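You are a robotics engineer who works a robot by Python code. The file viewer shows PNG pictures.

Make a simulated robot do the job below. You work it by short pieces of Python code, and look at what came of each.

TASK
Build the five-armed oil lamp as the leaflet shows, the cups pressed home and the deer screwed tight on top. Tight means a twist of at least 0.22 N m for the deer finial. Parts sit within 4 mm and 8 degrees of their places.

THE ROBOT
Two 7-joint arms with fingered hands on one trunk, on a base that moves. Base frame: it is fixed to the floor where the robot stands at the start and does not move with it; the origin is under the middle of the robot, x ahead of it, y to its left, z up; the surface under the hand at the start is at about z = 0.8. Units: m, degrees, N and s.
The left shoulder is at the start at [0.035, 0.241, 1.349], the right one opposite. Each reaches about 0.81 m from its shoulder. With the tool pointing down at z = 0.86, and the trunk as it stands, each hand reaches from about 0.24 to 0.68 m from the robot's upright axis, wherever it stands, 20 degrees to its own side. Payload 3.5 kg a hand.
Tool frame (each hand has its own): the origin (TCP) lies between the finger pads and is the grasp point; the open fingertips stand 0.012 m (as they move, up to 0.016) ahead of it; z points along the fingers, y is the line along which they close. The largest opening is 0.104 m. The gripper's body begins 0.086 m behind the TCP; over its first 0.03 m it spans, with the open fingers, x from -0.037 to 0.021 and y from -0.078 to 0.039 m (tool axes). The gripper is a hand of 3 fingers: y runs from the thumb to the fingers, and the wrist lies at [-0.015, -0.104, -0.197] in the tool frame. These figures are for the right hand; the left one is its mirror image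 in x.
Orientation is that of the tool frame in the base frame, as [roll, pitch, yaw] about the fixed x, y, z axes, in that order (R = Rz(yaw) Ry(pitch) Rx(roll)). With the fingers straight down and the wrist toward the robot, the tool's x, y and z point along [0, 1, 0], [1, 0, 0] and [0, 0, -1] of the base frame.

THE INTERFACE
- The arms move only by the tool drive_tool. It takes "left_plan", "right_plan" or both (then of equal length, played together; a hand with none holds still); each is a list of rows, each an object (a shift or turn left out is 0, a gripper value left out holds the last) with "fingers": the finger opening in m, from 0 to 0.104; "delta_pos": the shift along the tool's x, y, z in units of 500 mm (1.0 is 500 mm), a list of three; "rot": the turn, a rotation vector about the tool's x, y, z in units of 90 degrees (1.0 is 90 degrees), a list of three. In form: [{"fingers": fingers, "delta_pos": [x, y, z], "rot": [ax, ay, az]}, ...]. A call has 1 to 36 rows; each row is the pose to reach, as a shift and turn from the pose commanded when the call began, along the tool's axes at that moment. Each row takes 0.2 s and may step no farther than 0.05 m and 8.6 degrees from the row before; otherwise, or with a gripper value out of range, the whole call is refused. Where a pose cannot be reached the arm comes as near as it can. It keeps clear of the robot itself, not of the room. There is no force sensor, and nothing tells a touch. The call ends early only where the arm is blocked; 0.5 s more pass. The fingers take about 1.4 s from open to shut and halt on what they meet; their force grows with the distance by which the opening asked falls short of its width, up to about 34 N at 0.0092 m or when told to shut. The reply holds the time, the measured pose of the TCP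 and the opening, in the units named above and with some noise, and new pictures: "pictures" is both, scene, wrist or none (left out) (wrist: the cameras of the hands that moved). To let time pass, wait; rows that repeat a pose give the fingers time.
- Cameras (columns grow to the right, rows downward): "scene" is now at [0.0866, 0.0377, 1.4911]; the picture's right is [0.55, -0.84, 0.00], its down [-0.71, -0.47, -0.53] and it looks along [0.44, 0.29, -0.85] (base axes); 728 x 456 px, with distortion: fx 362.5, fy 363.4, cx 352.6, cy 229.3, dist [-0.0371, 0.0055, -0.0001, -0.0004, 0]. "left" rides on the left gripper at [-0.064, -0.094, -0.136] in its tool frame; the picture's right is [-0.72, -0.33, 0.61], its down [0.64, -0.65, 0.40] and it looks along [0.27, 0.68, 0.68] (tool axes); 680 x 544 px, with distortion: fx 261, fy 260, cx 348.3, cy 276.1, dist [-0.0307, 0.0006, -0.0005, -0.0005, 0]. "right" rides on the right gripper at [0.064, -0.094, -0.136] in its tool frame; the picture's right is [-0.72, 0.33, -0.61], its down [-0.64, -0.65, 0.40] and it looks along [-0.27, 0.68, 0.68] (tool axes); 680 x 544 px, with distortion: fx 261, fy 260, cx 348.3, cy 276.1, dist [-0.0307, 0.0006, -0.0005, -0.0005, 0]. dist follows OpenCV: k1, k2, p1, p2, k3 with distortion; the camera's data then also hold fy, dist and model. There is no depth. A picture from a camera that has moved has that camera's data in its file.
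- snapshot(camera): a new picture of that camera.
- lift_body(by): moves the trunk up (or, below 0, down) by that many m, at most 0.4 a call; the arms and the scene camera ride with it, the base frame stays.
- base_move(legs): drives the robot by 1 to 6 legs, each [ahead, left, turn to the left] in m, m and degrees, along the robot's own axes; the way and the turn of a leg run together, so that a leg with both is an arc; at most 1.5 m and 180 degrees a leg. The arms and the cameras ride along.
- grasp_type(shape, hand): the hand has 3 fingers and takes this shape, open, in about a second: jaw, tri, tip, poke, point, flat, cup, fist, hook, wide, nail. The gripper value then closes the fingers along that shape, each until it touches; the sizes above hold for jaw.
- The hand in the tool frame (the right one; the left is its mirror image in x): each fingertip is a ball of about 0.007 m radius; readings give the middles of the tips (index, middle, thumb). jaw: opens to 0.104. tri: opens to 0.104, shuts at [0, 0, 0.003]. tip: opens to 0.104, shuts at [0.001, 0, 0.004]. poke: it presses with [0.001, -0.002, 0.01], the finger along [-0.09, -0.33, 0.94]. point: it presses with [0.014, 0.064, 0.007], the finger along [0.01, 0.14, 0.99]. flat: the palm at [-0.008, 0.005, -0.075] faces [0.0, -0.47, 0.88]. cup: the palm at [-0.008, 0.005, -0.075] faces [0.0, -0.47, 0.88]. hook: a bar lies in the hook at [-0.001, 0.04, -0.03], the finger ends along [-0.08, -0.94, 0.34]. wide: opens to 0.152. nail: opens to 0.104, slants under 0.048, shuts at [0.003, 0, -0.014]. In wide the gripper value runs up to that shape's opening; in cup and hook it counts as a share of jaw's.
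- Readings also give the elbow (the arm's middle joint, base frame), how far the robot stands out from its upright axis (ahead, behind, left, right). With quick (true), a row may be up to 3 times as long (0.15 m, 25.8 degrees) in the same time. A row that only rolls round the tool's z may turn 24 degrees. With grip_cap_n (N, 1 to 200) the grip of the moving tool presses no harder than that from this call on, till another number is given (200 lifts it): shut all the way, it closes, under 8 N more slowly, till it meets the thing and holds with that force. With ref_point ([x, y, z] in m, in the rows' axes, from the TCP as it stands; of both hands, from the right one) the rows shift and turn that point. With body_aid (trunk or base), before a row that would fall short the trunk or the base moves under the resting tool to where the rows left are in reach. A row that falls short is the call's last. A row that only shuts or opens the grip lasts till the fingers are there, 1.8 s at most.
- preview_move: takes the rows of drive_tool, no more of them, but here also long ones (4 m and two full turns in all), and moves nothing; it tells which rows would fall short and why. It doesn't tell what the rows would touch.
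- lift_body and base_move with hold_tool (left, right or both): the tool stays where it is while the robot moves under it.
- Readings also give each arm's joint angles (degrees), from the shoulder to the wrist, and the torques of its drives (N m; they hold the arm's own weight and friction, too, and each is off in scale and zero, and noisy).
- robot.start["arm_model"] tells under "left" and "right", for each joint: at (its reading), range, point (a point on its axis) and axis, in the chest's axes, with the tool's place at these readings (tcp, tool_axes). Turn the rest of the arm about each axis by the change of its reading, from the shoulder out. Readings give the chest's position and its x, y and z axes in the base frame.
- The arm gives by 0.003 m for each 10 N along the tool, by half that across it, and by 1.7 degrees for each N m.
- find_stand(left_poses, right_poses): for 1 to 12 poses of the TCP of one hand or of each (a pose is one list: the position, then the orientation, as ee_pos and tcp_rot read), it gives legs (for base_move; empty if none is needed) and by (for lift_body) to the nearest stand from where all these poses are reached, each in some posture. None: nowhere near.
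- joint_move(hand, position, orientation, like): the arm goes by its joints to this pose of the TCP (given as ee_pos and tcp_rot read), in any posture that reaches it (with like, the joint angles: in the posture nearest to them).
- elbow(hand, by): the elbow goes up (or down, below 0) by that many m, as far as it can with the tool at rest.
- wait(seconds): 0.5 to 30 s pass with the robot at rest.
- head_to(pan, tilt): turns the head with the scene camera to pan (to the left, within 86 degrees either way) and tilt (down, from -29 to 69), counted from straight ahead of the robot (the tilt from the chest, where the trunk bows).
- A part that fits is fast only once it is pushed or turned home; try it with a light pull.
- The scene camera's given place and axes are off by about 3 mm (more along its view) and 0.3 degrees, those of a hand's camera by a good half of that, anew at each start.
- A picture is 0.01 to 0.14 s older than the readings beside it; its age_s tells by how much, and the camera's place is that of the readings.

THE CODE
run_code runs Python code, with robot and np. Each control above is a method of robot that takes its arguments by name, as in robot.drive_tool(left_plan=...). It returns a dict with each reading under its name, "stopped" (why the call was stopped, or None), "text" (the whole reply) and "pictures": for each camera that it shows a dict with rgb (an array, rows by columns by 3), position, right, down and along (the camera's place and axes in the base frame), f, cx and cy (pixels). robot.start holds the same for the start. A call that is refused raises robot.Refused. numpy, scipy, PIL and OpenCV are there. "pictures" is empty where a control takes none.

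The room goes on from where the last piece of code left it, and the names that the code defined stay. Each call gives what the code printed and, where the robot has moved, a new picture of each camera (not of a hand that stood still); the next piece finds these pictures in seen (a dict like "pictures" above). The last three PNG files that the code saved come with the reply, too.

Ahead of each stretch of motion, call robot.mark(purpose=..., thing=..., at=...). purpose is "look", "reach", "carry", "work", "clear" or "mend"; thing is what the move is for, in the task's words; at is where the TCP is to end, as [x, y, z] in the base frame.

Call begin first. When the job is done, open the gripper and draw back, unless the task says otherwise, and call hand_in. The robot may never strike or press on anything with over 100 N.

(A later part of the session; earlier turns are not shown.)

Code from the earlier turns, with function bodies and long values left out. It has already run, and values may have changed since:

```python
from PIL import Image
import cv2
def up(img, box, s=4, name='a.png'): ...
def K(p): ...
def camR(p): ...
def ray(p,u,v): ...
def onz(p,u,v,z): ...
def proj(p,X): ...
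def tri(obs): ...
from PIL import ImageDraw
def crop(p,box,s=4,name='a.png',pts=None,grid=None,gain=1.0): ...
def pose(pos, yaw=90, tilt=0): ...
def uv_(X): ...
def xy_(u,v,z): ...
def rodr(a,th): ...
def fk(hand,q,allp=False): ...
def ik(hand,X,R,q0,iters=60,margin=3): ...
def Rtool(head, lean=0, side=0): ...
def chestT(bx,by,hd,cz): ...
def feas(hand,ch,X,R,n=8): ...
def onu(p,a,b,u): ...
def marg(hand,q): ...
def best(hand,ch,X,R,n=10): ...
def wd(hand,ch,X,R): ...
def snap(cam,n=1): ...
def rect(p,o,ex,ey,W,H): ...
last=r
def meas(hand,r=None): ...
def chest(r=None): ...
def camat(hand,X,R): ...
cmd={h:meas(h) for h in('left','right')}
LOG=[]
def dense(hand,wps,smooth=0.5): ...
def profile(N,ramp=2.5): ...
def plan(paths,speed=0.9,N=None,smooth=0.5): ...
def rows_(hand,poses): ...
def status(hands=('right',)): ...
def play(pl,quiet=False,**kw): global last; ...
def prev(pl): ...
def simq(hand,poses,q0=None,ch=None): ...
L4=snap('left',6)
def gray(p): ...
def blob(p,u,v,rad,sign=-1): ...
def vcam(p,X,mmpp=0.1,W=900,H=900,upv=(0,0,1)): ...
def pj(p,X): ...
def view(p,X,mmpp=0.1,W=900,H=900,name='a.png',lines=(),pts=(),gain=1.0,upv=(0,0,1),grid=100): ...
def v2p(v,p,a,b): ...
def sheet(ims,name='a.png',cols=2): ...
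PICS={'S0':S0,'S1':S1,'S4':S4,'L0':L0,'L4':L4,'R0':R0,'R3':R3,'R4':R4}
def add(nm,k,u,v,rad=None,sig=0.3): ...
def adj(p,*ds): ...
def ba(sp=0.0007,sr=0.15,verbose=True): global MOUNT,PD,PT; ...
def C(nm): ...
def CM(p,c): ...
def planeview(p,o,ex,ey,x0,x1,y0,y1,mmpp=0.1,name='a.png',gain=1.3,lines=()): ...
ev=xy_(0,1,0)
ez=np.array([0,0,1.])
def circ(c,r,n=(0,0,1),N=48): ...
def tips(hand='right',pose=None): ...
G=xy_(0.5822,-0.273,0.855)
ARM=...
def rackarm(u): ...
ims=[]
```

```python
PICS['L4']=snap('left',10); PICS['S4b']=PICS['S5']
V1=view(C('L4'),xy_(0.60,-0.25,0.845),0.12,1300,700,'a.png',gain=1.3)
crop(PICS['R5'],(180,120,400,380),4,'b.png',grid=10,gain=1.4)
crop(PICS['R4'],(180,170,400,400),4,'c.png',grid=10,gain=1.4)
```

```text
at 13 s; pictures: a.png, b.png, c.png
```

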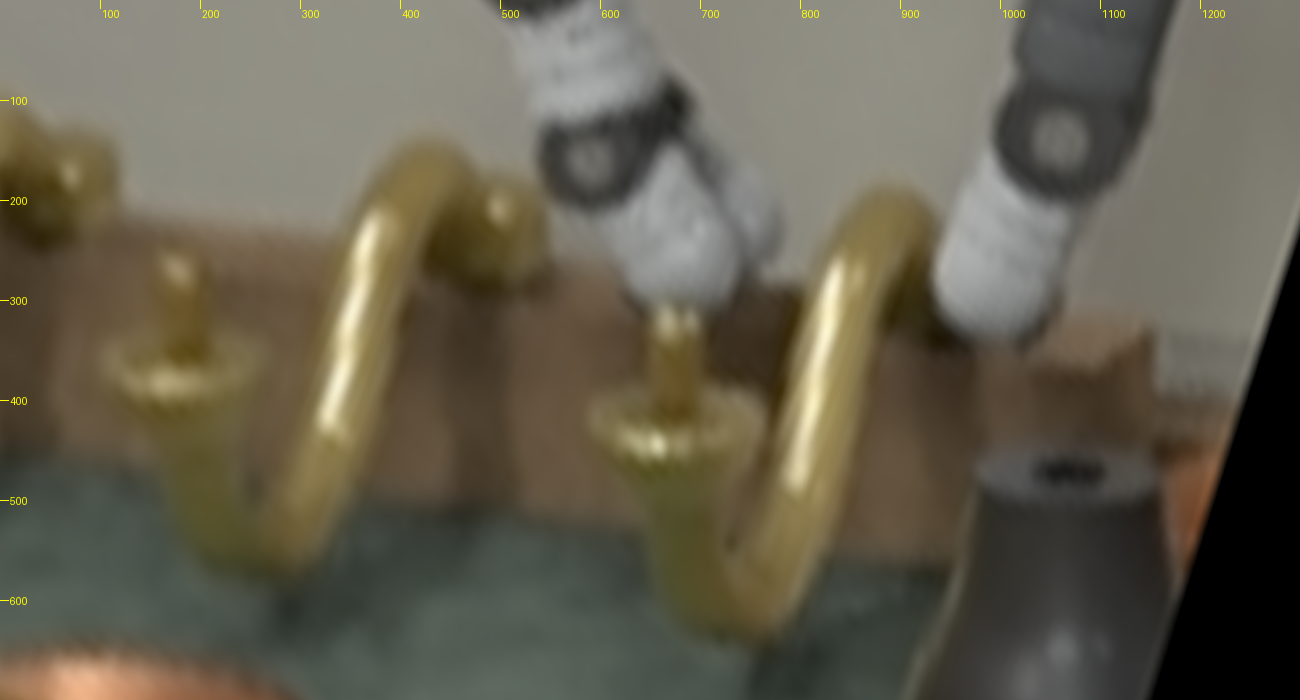

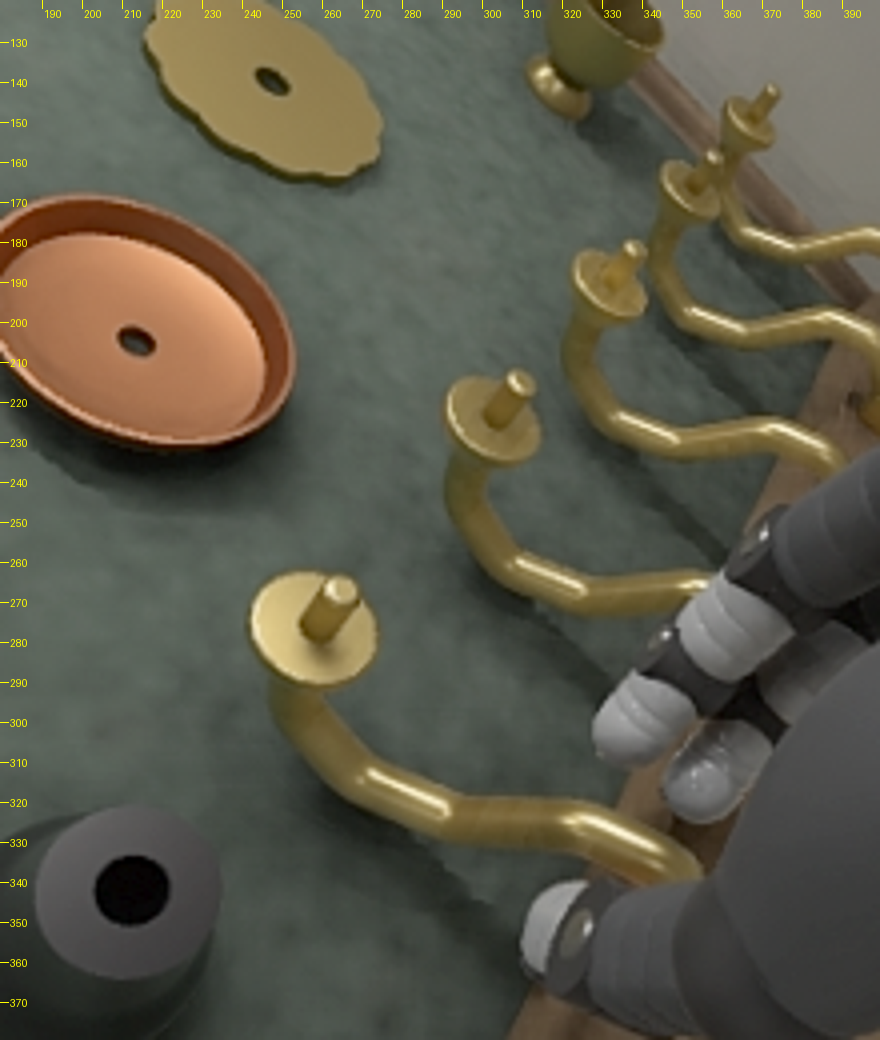

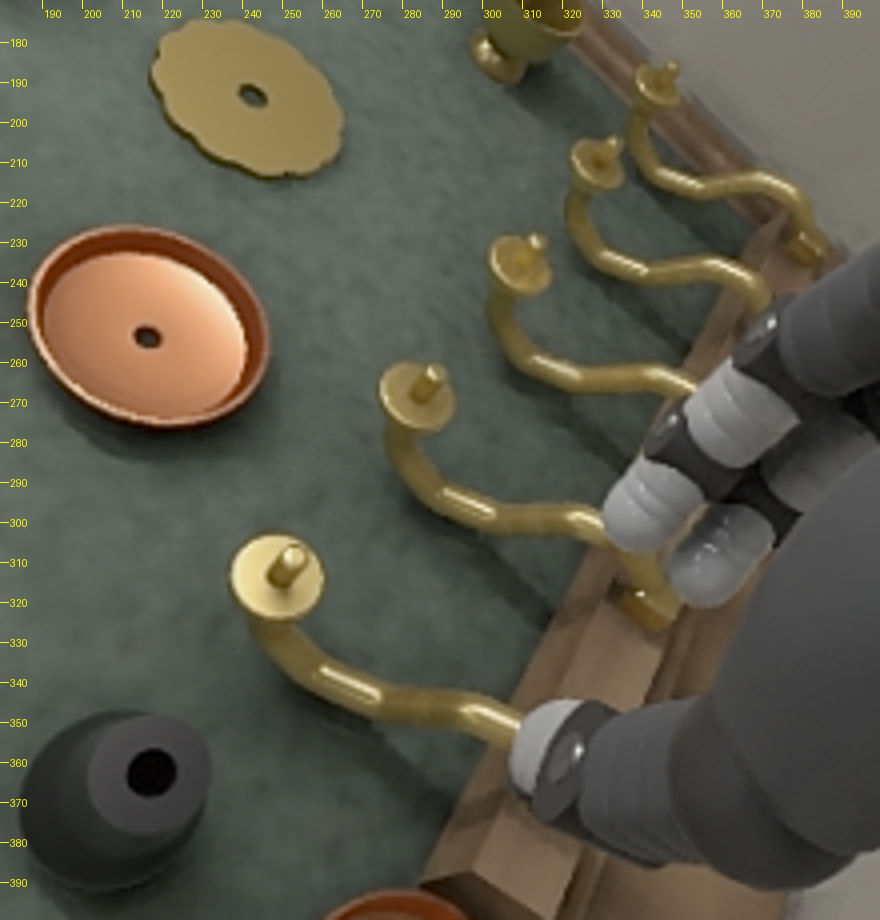

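```python
CL4=C('L4')
for k,q in dict(p0=(678,420),p1=(183,364),cone=(1069,473),pin0=(679,308),pin1=(183,257)).items(): add('L4',k,*v2p(V1,CL4,*q),sig=0.3)
for k,q in dict(p0=(257.8,276.4),p1=(302.6,224.3),p2=(331.8,190.6),p3=(351.8,166.9),p4=(366.3,150.2),pin0=(264.5,267),pin1=(309.1,214.7)).items(): add('R5',k,*q)
for k,q in dict(p3=(328.7,210.2),p4=(343.8,190.9),pin0=(252.8,308.2),pin1=(288,262.8)).items(): add('R4',k,*q)
add('R5','cone',212.3,342,14);add('R4','cone',217.3,362.5,9);add('R0','cone',266.5,270.8,4);add('S0','cone',508.2,239,3);add('L0','cone',544.7,209.2,4)
add('R5','d1',213.5,204.5,9);add('R5','disc',247.5,139.7,9);add('R5','d5',292,435,11);add('R5','d2',9,270,sig=1.0)
ba()
ims=[planeview(C('R4'),xy_(uv_(PT['p1'])[0],0,0),-ev,ez,0.195,0.32,0.805,0.88,0.12,None),planeview(C('R5'),xy_(uv_(PT['p0'])[0],0,0),-ev,ez,0.195,0.32,0.805,0.88,0.12,None)]
sheet(ims,'a.png',1)
ims=[planeview(C('L4'),xy_(uv_(PT['p1'])[0],0,0),-ev,ez,0.195,0.32,0.805,0.88,0.12,None),planeview(C('L4'),xy_(uv_(PT['p0'])[0],0,0),-ev,ez,0.195,0.32,0.805,0.88,0.12,None)]
sheet(ims,'b.png',1)
```

```text
rms 0.45420475440423513 []
S [ 0.6  4.1 -3.7] [-0.02 -0.01 -0.04]
L [-1.   0.2  2. ] [-0.11 -0.04  0.05]
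R [0.7 0.4 0.7] [0.02 0.09 0.04]
L0 [-0.   0.3  0.2] [-0.11 -0.    0.04]
L3 [ 0.2 -0.  -0.1] [0.01 0.11 0.04]
L4 [-0.3 -0.2  0.2] [ 0.01 -0.15 -0.04]
R0 [ 0.3  0.4 -0.1] [-0.12  0.13 -0.05]
R3 [-0.1 -0.2  0.1] [ 0.11 -0.07  0.01]
R4 [-0.5 -0.6  0.5] [ 0.05 -0.06  0.01]
R5 [ 0.5  0.5 -0.3] [-0.02  0.07  0.06]
S0 [-0. -0.  0.] [ 0.01  0.02 -0.06]
S1 [0.2 0.2 0. ] [-0.04 -0.02  0.04]
S4 [-0.1  0.1 -0.2] [ 0.03 -0.01  0.01]
collar [0.3236 0.3856 0.9482] [0.4315 0.2592 0.9482]
cone [ 0.5769 -0.03    0.8445] [ 0.5357 -0.2162  0.8445]
d1 [0.6448 0.0608 0.8136] [ 0.6294 -0.1525  0.8136]
d2 [0.5317 0.0536 0.8129] [ 0.5202 -0.1224  0.8129]
d3 [ 0.4488 -0.0387  0.8118] [ 0.4118 -0.1827  0.8118]
d4 [ 0.4579 -0.1266  0.8121] [ 0.3918 -0.2687  0.8121]
d5 [ 0.5919 -0.1063  0.8128] [ 0.525  -0.2932  0.8128]
disc [0.719  0.1204 0.8132] [ 0.719  -0.1203  0.8132]
lbl [0.4658 0.8253 0.809 ] [0.7092 0.6287 0.809 ]
lbr [0.6093 0.4316 0.8002] [0.7167 0.2097 0.8002]
ltl [0.6064 0.8728 1.066 ] [0.8575 0.6278 1.066 ]
ltr [0.7408 0.4793 1.0674] [0.8565 0.212  1.0674]
p0 [ 0.619  -0.0112  0.847 ] [ 0.5816 -0.2121  0.847 ]
p1 [0.6778 0.009  0.847 ] [ 0.6438 -0.2122  0.847 ]
p2 [0.736  0.0289 0.8476] [ 0.7053 -0.2123  0.8476]
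p3 [0.7947 0.0497 0.8474] [ 0.7676 -0.2117  0.8474]
p4 [0.8541 0.07   0.8462] [ 0.8304 -0.2119  0.8462]
pin0 [ 0.618  -0.0105  0.8603] [ 0.5809 -0.2111  0.8603]
pin1 [0.6765 0.0098 0.8599] [ 0.6428 -0.2109  0.8599]
rod [0.3232 0.3855 1.0374] [0.4311 0.2592 1.0374]
s0 [0.3167 0.4139 0.9286] [0.4342 0.2882 0.9286]
s1 [0.3485 0.4008 0.929 ] [0.46   0.2655 0.929 ]
s2 [0.3456 0.3665 0.9288] [0.4461 0.234  0.9288]
s3 [0.3125 0.3587 0.9288] [0.4123 0.2374 0.9288]
s4 [0.2946 0.3877 0.9287] [0.4047 0.2706 0.9287]
at 13 s; pictures: a.png, b.png
```

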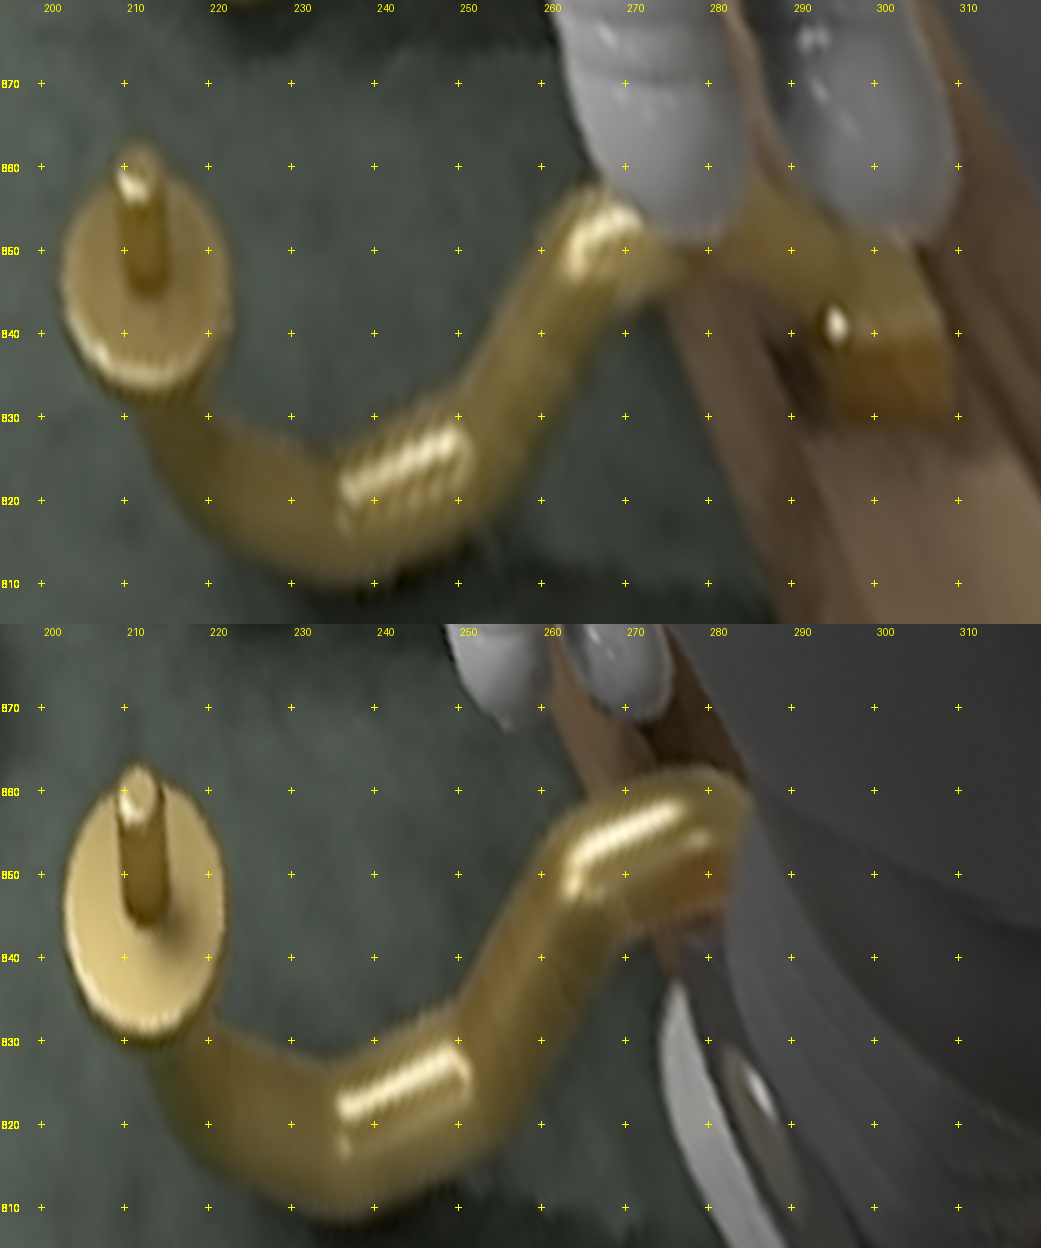

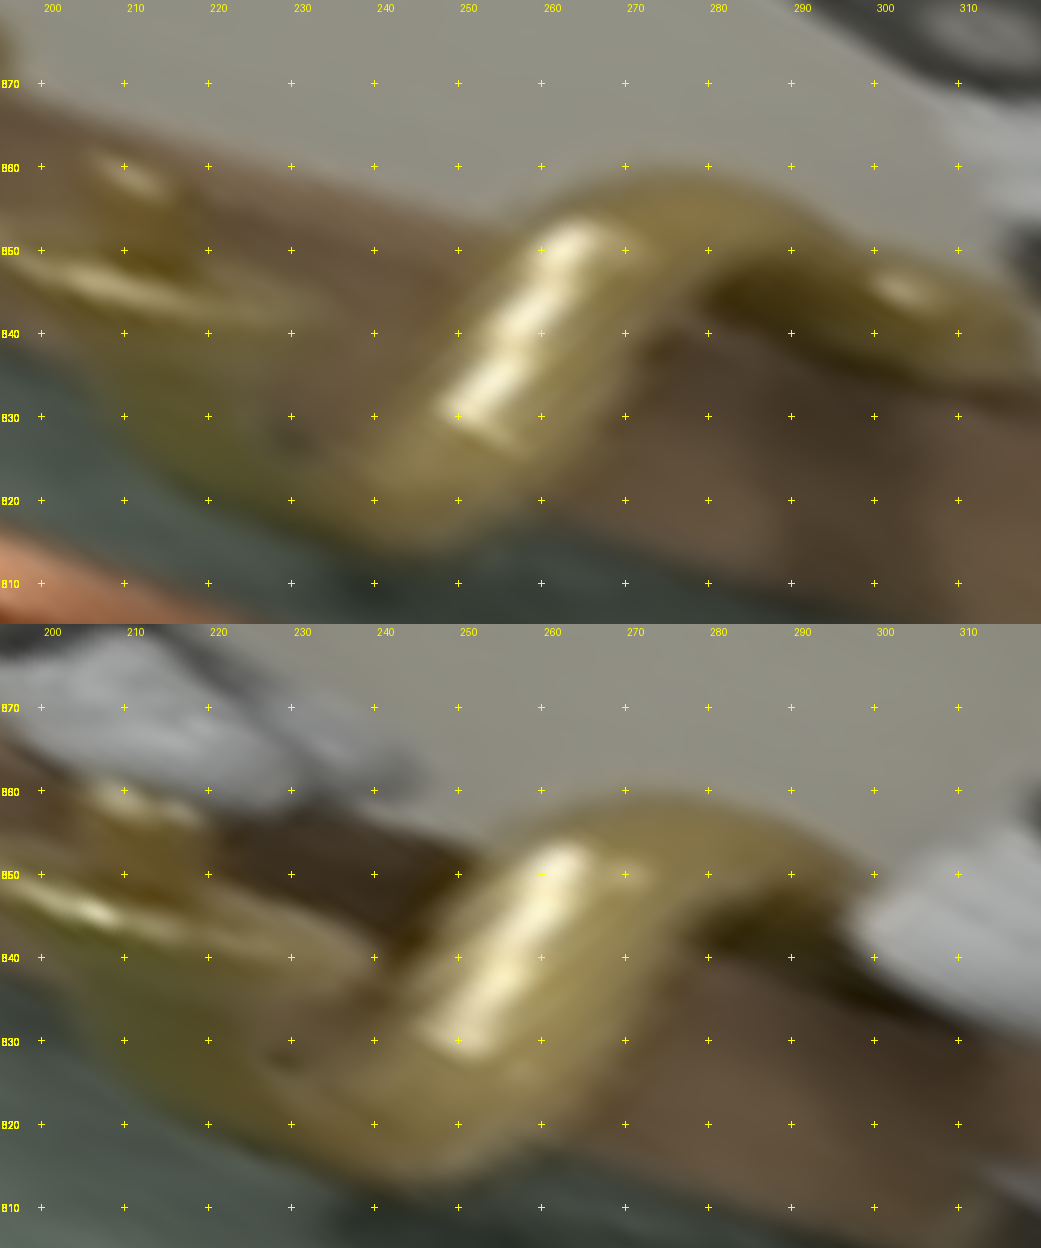

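```python
ARM=np.array([(212,843),(213.5,833),(221,822),(235.5,818),(251,824),(264.5,850),(278,854.5),(290,850),(297,843)])/1000.
def rackarm(u): return [np.array([xy_(u,-a,b) for a,b in ARM]),circ(xy_(u,-0.2121,0.847),0.01)]
print(last['right_fingertips'],[uv_(t) for t in tips()])
ims=[]
for nm in('L4','R5'):
    p=C(nm); ims.append(view(p,xy_(0.5822,-0.265,0.848),0.1,1000,550,None,gain=1.3,lines=rackarm(0.5816)+[(circ(xy_(0.5816,-a,b),0.0045,xy_(0.5816,-a,b)-p['position']),(0,255,0)) for a,b in ARM[4:]]+[(circ(t,0.007,t-p['position']),(255,0,0)) for t in tips()])['im'])
sheet(ims,'a.png',1)
```

```text
[[0.0067, 0.0191, 0.004], [-0.0115, 0.0196, 0.0027], [0.0001, -0.0199, 0.0035]] [array([ 0.6025, -0.2659,  0.8505]), array([ 0.6029, -0.2841,  0.8517]), array([ 0.5634, -0.2724,  0.8509])]
at 13 s; pictures: a.png
```

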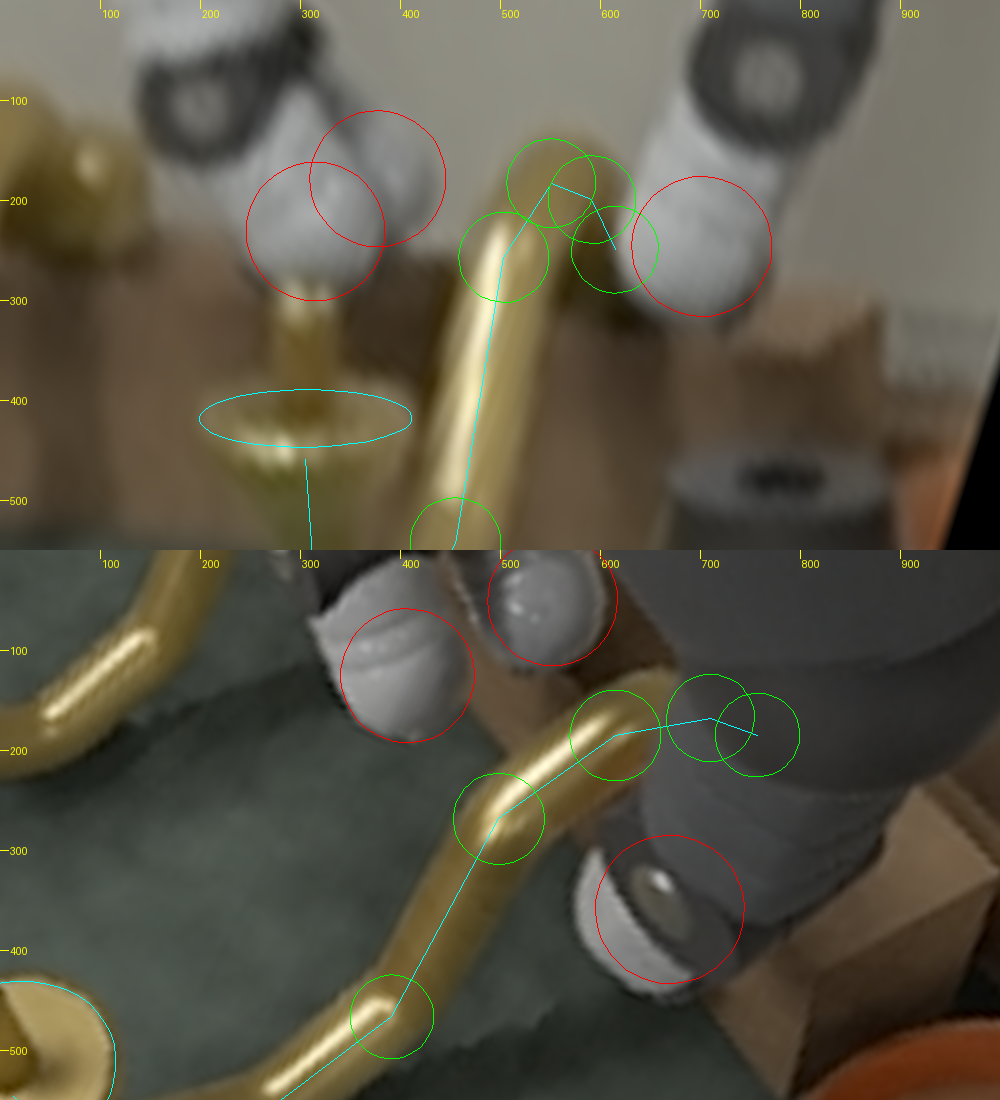

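```python
G=xy_(0.580,-0.273,0.857)
robot.mark(purpose='reach',thing='the first lamp arm in the rack',at=G.tolist())
play({'right':[(G,Rtool(19),0.020),(G,Rtool(19),0.0)]},grip_cap_n=14)
print(last['right_fingertips'])
PICS['R6']=snap('right',4);L6=snap('left',6)
def CL(p): return adj(p,MOUNT['L'],PD['L4'])
print(L6['position'],PICS['L4']['position'],L4['position'])
ims=[]
for p in(CL(L6),C('R6')):
    ims.append(view(p,xy_(0.5822,-0.25,0.843),0.12,1000,550,None,gain=1.3,lines=rackarm(0.5816)+[(circ(t,0.007,t-p['position']),(255,0,0)) for t in tips()])['im'])
sheet(ims,'a.png',1)
```

```text
right pos [ 0.6384 -0.0685  0.8593] meas-cmd mm [1.1 0.8 2.3] rot [ 0.29 -0.22 -0.  ] w 0.0051 q [-25.6, 25.9, 45.9, 85.8, 43.7, -46.9, -9.8] tq [-3.0, 8.08, 4.58, 1.79, -0.34, 0.24, -0.16] elbow [0.2693, -0.1574, 1.1082]
t 15.0 chest [0.0012, 0.1391, 1.3511] stopped None
[[0.0052, 0.0037, 0.0023], [-0.0091, 0.0089, 0.0034], [0.0019, -0.0034, 0.0012]]
[0.1402 0.5285 1.0474] [0.1416 0.5288 1.0475] [0.1417 0.5287 1.0475]
at 15 s; pictures: scene, right, a.png
```

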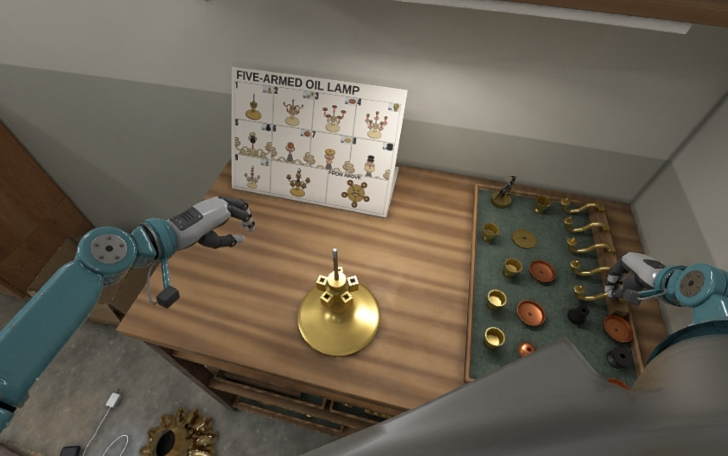

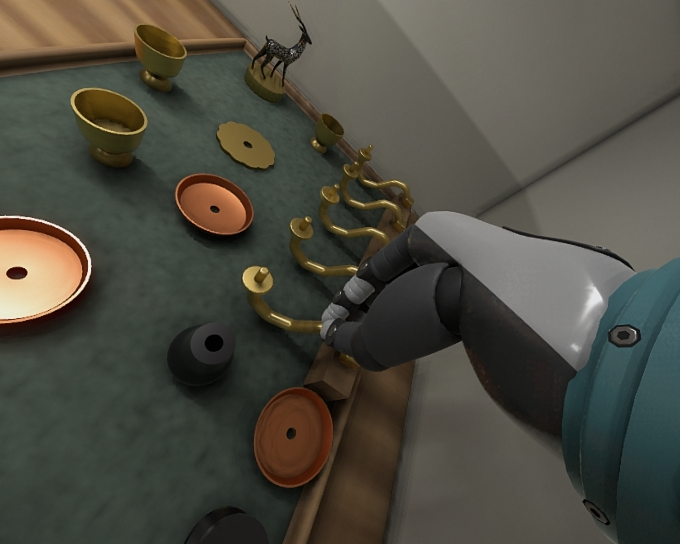

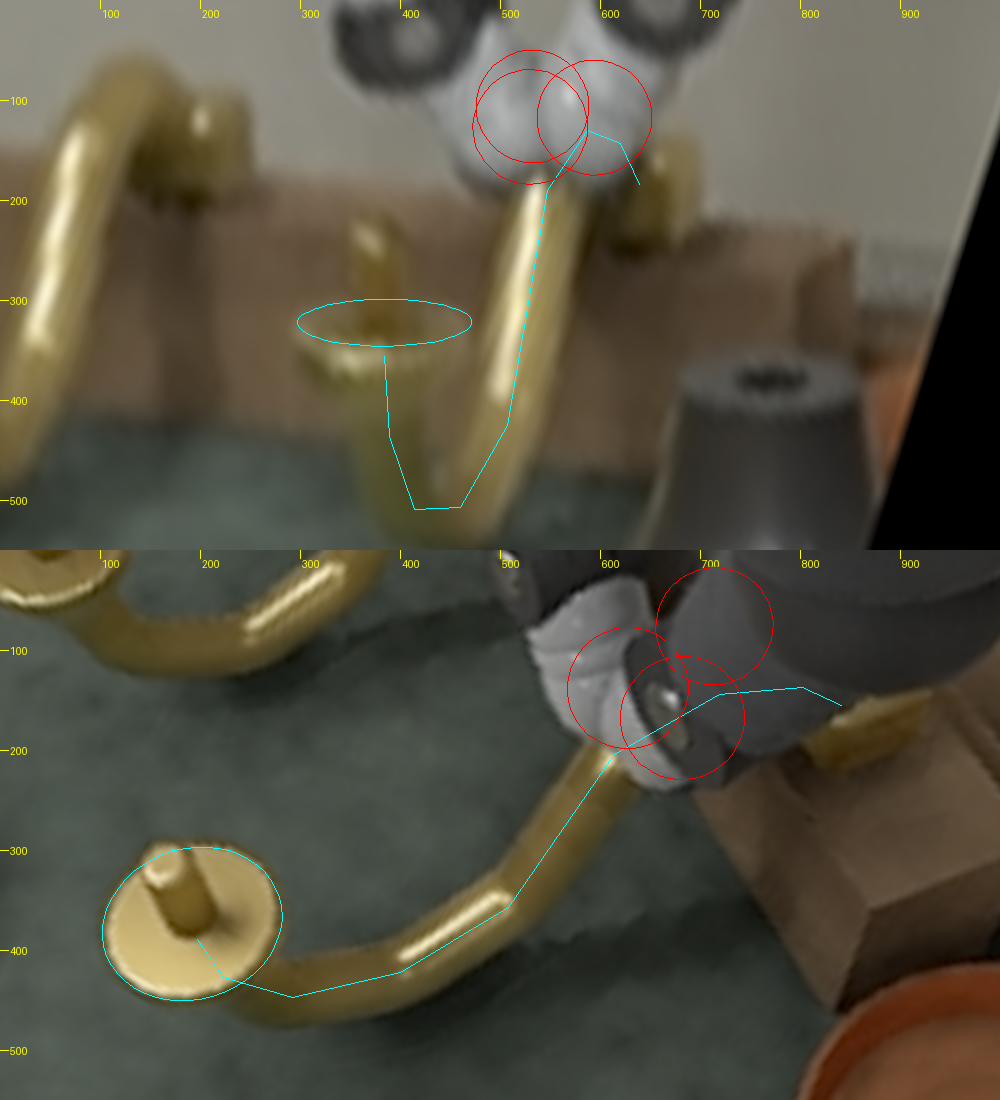

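```python
def CL(p):
    q=dict(C('L4')); q['rgb']=p['rgb']; q['f32']=p.get('f32'); return q
ims=[]
for p in(C('L4'),CL(L6)):
    ims.append(view(p,xy_(0.5822,-0.25,0.843),0.1,1100,600,None,gain=1.3,lines=rackarm(0.5816)+[(circ(t,0.007,t-p['position']),(255,0,0)) for t in tips()])['im'])
sheet(ims,'a.png',1)
crop(PICS['R6'],(290,260,400,400),8,'b.png',grid=10,gain=1.6)
print(LOG[-1][1]['text'])
```

```text
time: 15.0
left_ee_pos: [0.299, 0.5722, 0.9784]
left_tcp_rot: [149.7, 0.0, 82.0]
left_width: 0.0115
left_shape: jaw
left_fingertips: [[-0.0059, 0.013, 0.0042], [0.0108, 0.0132, 0.0036], [0.0, -0.0144, 0.0027]]
left_joint angles: [41.5, 21.4, -52.1, 72.2, 93.2, -32.0, -57.2]
left_joint torques: [13.49, -0.12, 3.98, 3.85, 0.43, 0.39, 0.0]
left_elbow: [-0.1437, 0.504, 1.1353]
right_ee_pos: [0.6384, -0.0685, 0.8593]
right_tcp_rot: [179.7, -0.2, 109.0]
right_width: 0.0051
right_shape: jaw
right_fingertips: [[0.0052, 0.0037, 0.0023], [-0.0091, 0.0089, 0.0034], [0.0019, -0.0034, 0.0012]]
right_joint angles: [-25.6, 25.9, 45.9, 85.8, 43.7, -46.9, -9.8]
right_joint torques: [-3.0, 8.08, 4.58, 1.79, -0.34, 0.24, -0.16]
right_elbow: [0.2693, -0.1574, 1.1082]
right joints allow a turn about the tool's z of: [160.0, -80.0]
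trunk travel left (down, up): [-0.444, 0.31]
robot x, y, heading: [-0.0053, 0.127, 54.6]
stands out: [0.572, 0.24, 0.408, 0.683]
chest position: [0.0012, 0.1391, 1.3511]
chest axes: [[0.5777, 0.8152, -0.0413], [-0.8159, 0.5782, -0.0005], [0.0235, 0.034, 0.9991]]
head pan, tilt: [-22.0, 52.0]
at 15 s; pictures: a.png, b.png
```

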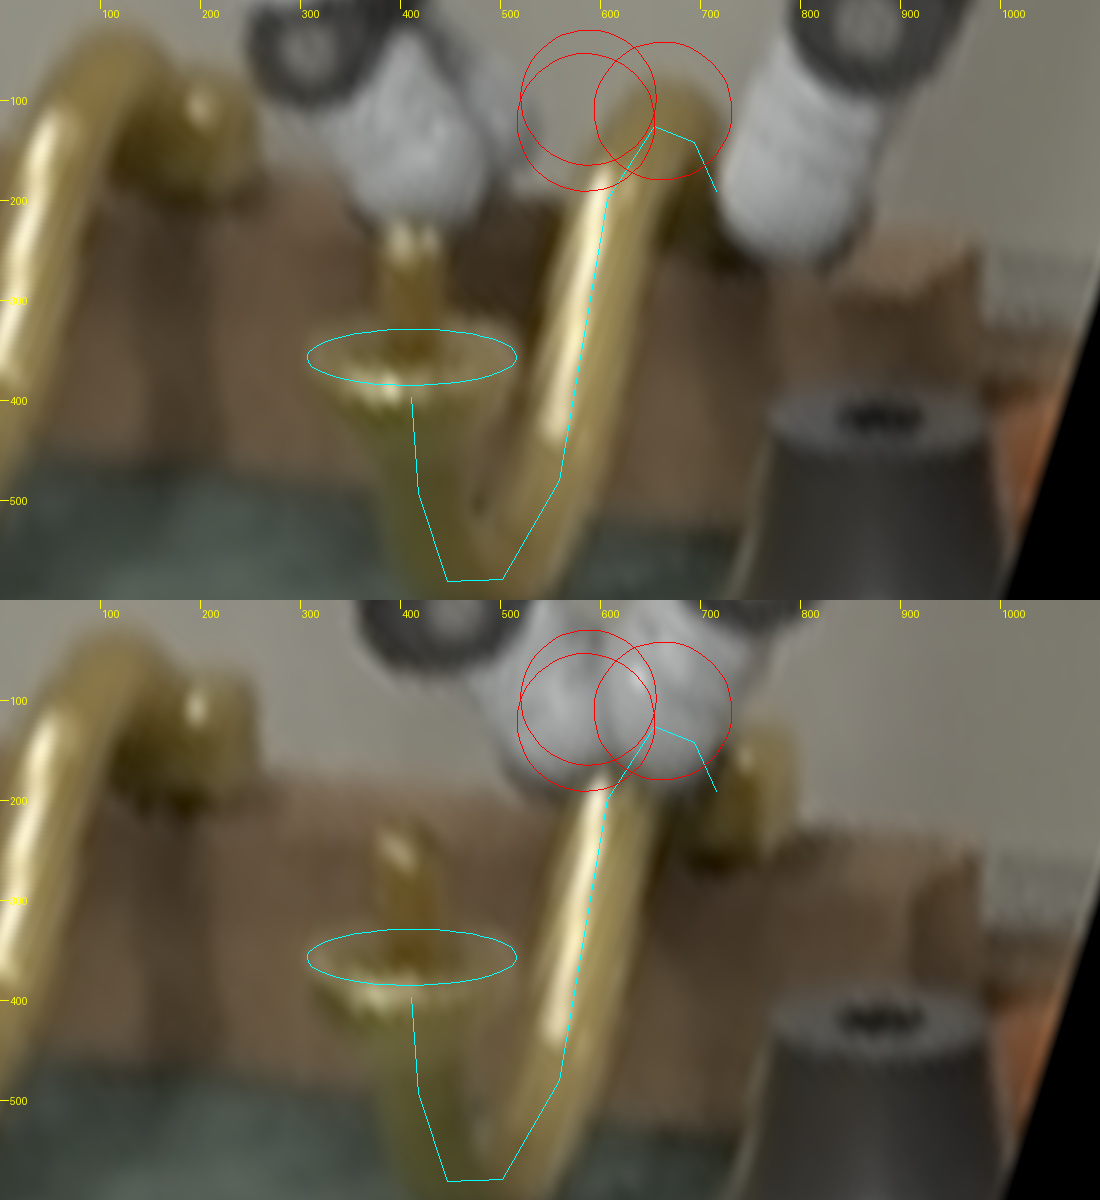

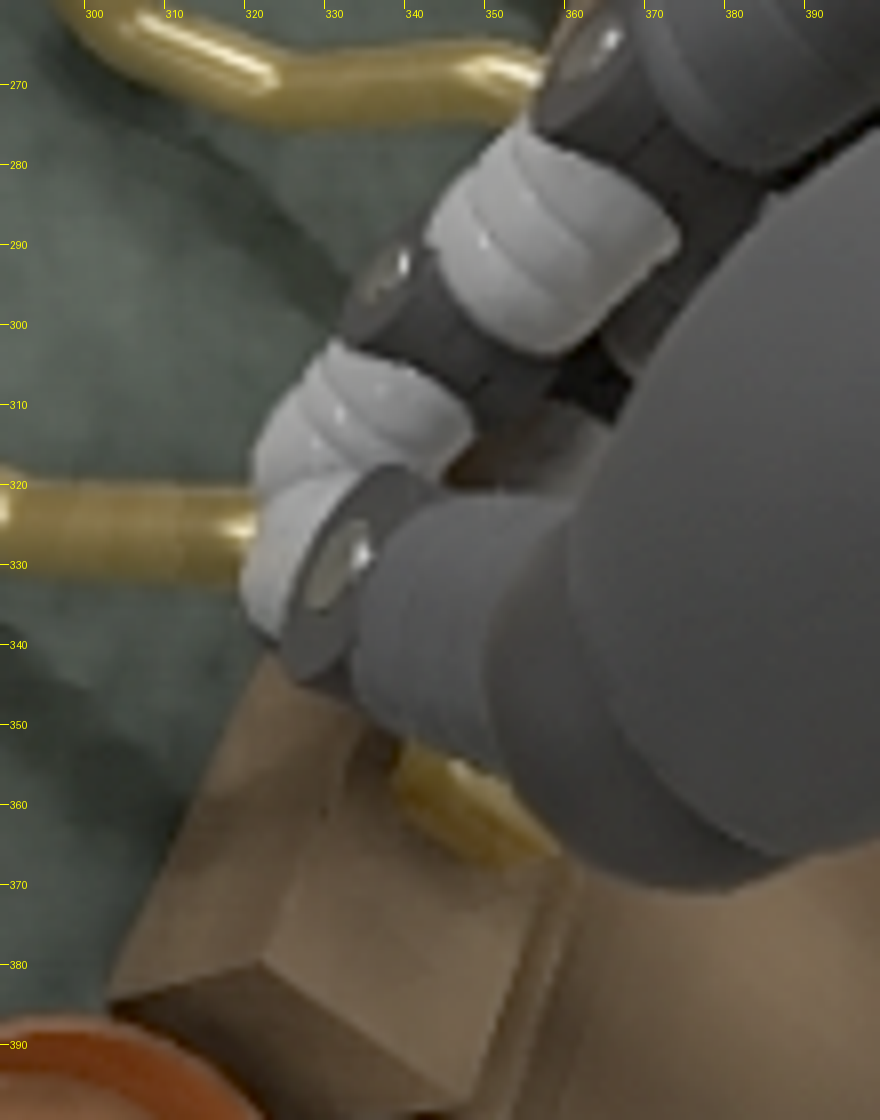

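```python
def jac(hand,r=None,pt=None):
    r=r or last; c,Rc=chest(r); x,R,pts,axs=fk(hand,r[hand+'_joint angles'],True)
    pts=c+pts@Rc.T;axs=axs@Rc.T;x=c+Rc@x if pt is None else pt
    return np.r_[np.cross(axs,x-pts).T,axs.T]
def force(r0,r1=None,hand='right',pt=None):
    r1=r1 or last; d=np.array(r1[hand+'_joint torques'])-np.array(r0[hand+'_joint torques']); J=jac(hand,r1,pt)[:3].T
    w=1/np.array([0.7,0.7,0.4,0.4,0.08,0.08,0.05]); F=np.linalg.lstsq(J*w[:,None],-d*w,rcond=None)[0]
    return F,(d+J@F)
F,e=force(LOG[-2][1]);print('F on hand (u,v,z)',uv_(F),e)
print(jac('right')[:3].T@np.array([0,0,1.]))
```

```text
F on hand (u,v,z) [1.6008 1.9243 3.0383] [-0.6283  0.4932  0.0011 -0.2454  0.0205  0.0094  0.025 ]
[0.1791 0.3522 0.2465 0.3    0.0287 0.102  0.0092]
at 15 s; pictures: none, as the robot has not moved
```

```python
SK=np.array([PT['s%d'%i] for i in range(5)]); hub=SK[:,:2].mean(0); zs=SK[:,2].mean()
a=np.degrees(np.arctan2(SK[:,1]-hub[1],SK[:,0]-hub[0])); a0=np.mean(((a+72*np.arange(5))+180)%360-180); rs=np.linalg.norm(SK[:,:2]-hub,axis=1).mean()
print(hub,zs,a,a0,rs)
SH=[a0-72*i for i in range(5)]; SH[4]+=360
def er(h): return np.array([np.cos(np.radians(h)),np.sin(np.radians(h)),0])
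ch=chest()
for side in (0,-10,-20):
  for ln in (-10,0,10):
    s=''
    for i in (1,2,3):
        X=np.r_[hub,0.955]+0.057*er(SH[i]); R=Rtool(SH[i]-90,ln,side); o=feas('right',ch,X,R,10)
        q=max(o,key=lambda q:marg('right',q)) if o else None
        s+=' | %.3f %s'%(wd('right',ch,X,R),None if q is None else q.round(0).astype(int).tolist())
    print(side,ln,s)
```

```text
[0.3236 0.3855] 0.9287576577467647 [ 103.546    31.5898  -40.7867 -112.4683  175.7637] 103.5288904981755 0.029119197540683935
0 -10  | 0.499 [62, 15, -77, 74, 56, -112, 169] | 0.475 [59, 29, -74, 82, 84, -100, -124] | 0.390 [52, 43, -75, 107, 78, -66, -46]
0 0  | 0.528 None | 0.513 [82, 22, -114, 68, 120, -86, -136] | 0.402 [26, 35, -39, 104, 75, -82, -62]
0 10  | 0.559 [74, -4, -108, 44, 77, -111, 165] | 0.550 [74, 16, -104, 50, 118, -102, -143] | 0.420 [20, 30, -26, 99, 80, -87, -72]
-10 -10  | 0.524 [65, 13, -80, 63, 66, -110, 161] | 0.468 [50, 31, -59, 85, 81, -102, -131] | 0.358 [19, 31, -35, 116, 55, -86, -59]
-10 0  | 0.551 None | 0.506 [73, 30, -97, 71, 112, -89, -141] | 0.373 [55, 53, -84, 112, 85, -45, -57]
-10 10  | 0.578 None | 0.545 [61, 21, -72, 53, 97, -111, -146] | 0.395 [73, 53, -108, 106, 121, -30, -87]
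-20 -10  | 0.553 [72, 9, -91, 48, 83, -106, 150] | 0.466 [56, 39, -72, 85, 96, -88, -140] | 0.332 [16, 38, -38, 122, 50, -73, -58]
-20 0  | 0.576 None | 0.505 [77, 33, -106, 71, 124, -82, -153] | 0.349 [30, 52, -57, 118, 70, -50, -61]
-20 10  | 0.599 None | 0.543 [88, -17, 141, 54, -125, -97, 152] | 0.375 [23, 51, -48, 111, 88, -50, -81]
at 15 s; pictures: none, as the robot has not moved
```

```python
G=xy_(0.5805,-0.2725,0.853); RG=Rtool(19,-8,-8)
robot.mark(purpose='mend',thing='the grip on the first lamp arm',at=G.tolist())
play({'right':[(cmd['right'][0],cmd['right'][1],0.022)]},quiet=True)
play(plan({'right':[(G,RG,0.022)]},N=3),quiet=False); r_open=last
print(last['right_fingertips'])
La=snap('left',4)
play({'right':[(G,RG,0.0)]},grip_cap_n=5)
print(last['right_fingertips'],[uv_(t) for t in tips()]);print(uv_(force(r_open)[0]))
PICS['R7']=snap('right',4);Lb=snap('left',4)
ims=[]
for p in(CL(La),CL(Lb),C('R7')):
    ims.append(view(p,xy_(0.5822,-0.25,0.845),0.12,1000,480,None,gain=1.3,lines=rackarm(0.5816)+[(circ(t,0.007,t-p['position']),(255,0,0)) for t in tips()])['im'])
sheet(ims,'a.png',1)
```

```text
right pos [ 0.6372 -0.0684  0.8524] meas-cmd mm [-0.4  0.3 -0.6] rot [-0.03 -0.22  0.03] w 0.0227 q [-21.5, 28.5, 40.9, 86.2, 29.1, -56.5, -1.3] tq [0.43, 9.14, 4.78, 3.75, 0.01, 0.67, -0.07] elbow [0.295, -0.1453, 1.1071]
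t 17.1 chest [0.0017, 0.1386, 1.3511] stopped None
[[0.0066, 0.0182, 0.0042], [-0.011, 0.0185, 0.003], [-0.0002, -0.0185, 0.0031]]
right pos [ 0.6369 -0.0681  0.852 ] meas-cmd mm [-0.7  0.6 -1. ] rot [ 0.06 -0.19  0.13] w 0.0054 q [-21.5, 28.4, 40.9, 86.2, 29.2, -56.4, -1.4] tq [0.06, 9.26, 4.96, 3.39, -0.04, 0.66, -0.13] elbow [0.2888, -0.1457, 1.1045]
t 18.7 chest [0.0017, 0.1388, 1.3511] stopped None
[[0.0058, 0.0103, 0.0044], [-0.0108, 0.0104, 0.0046], [0.0005, -0.0098, 0.0026]] [array([ 0.5896, -0.2668,  0.8455]), array([ 0.5897, -0.2833,  0.8476]), array([ 0.57  , -0.2714,  0.8507])]
[-0.0944  0.4694  0.4906]
at 19 s; pictures: scene, right, a.png
```

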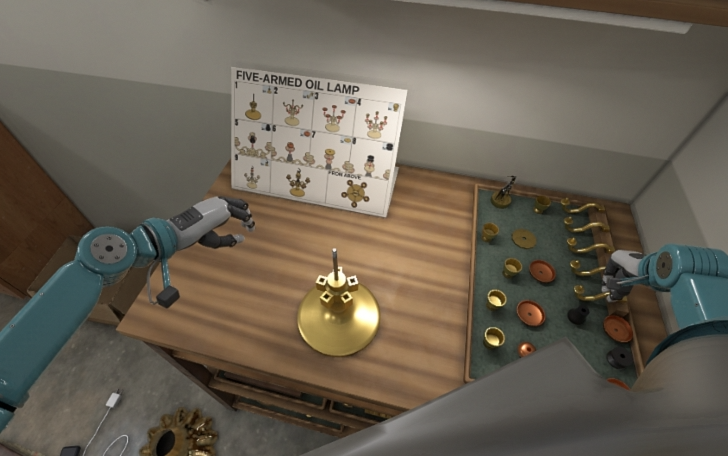

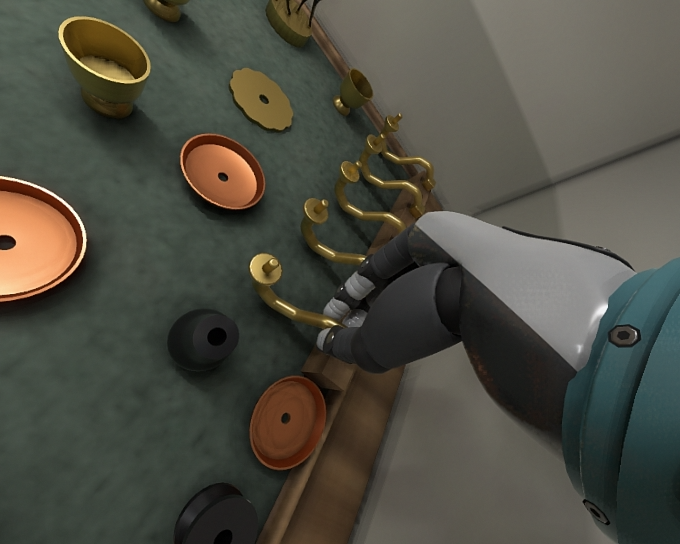

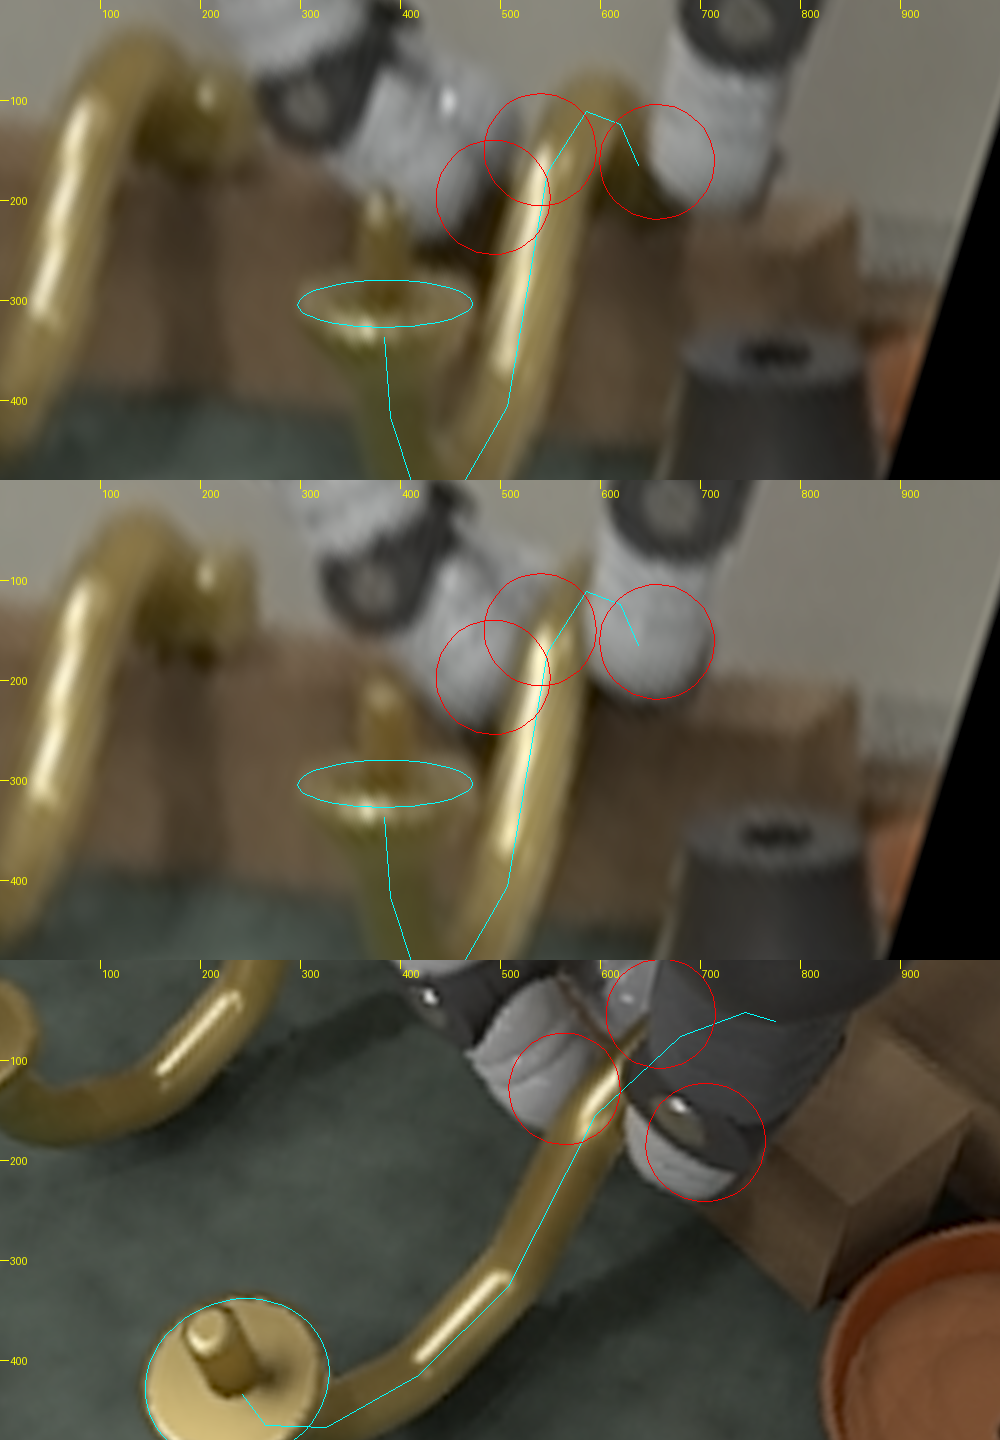

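```python
robot.mark(purpose='carry',thing='the first lamp arm',at=(G+[0,0,0.045]).tolist())
play({'right':[(G+[0,0,dz],RG,0.0) for dz in (0.0,0.003,0.009,0.017,0.027,0.037,0.045)]},grip_cap_n=9)
print(last['right_fingertips']);print(uv_(force(r_open)[0]))
PICS['R8']=snap('right',4);Lb=snap('left',4)
ims=[]
for p in(CL(Lb),C('R8')):
    ims.append(view(p,xy_(0.5822,-0.255,0.885),0.12,1100,650,None,gain=1.3,lines=[l+[0,0,0.045] for l in rackarm(0.5816)]+[(circ(t,0.007,t-p['position']),(255,0,0)) for t in tips()])['im'])
sheet(ims,'a.png',1)
```

```text
right pos [ 0.6375 -0.0684  0.8978] meas-cmd mm [-0.1  0.3 -0.2] rot [ 0.06 -0.19  0.13] w 0.0048 q [-23.9, 29.3, 45.2, 94.8, 30.6, -64.6, 0.0] tq [-0.06, 10.33, 5.33, 3.66, 0.08, 0.68, -0.08] elbow [0.2906, -0.1572, 1.1131]
t 20.4 chest [0.0017, 0.1386, 1.3507] stopped None
[[0.0055, 0.0082, 0.0045], [-0.0108, 0.0104, 0.0046], [0.0005, -0.0098, 0.0026]]
[ 0.5572 -0.1648 -1.5413]
at 20 s; pictures: scene, right, a.png
```

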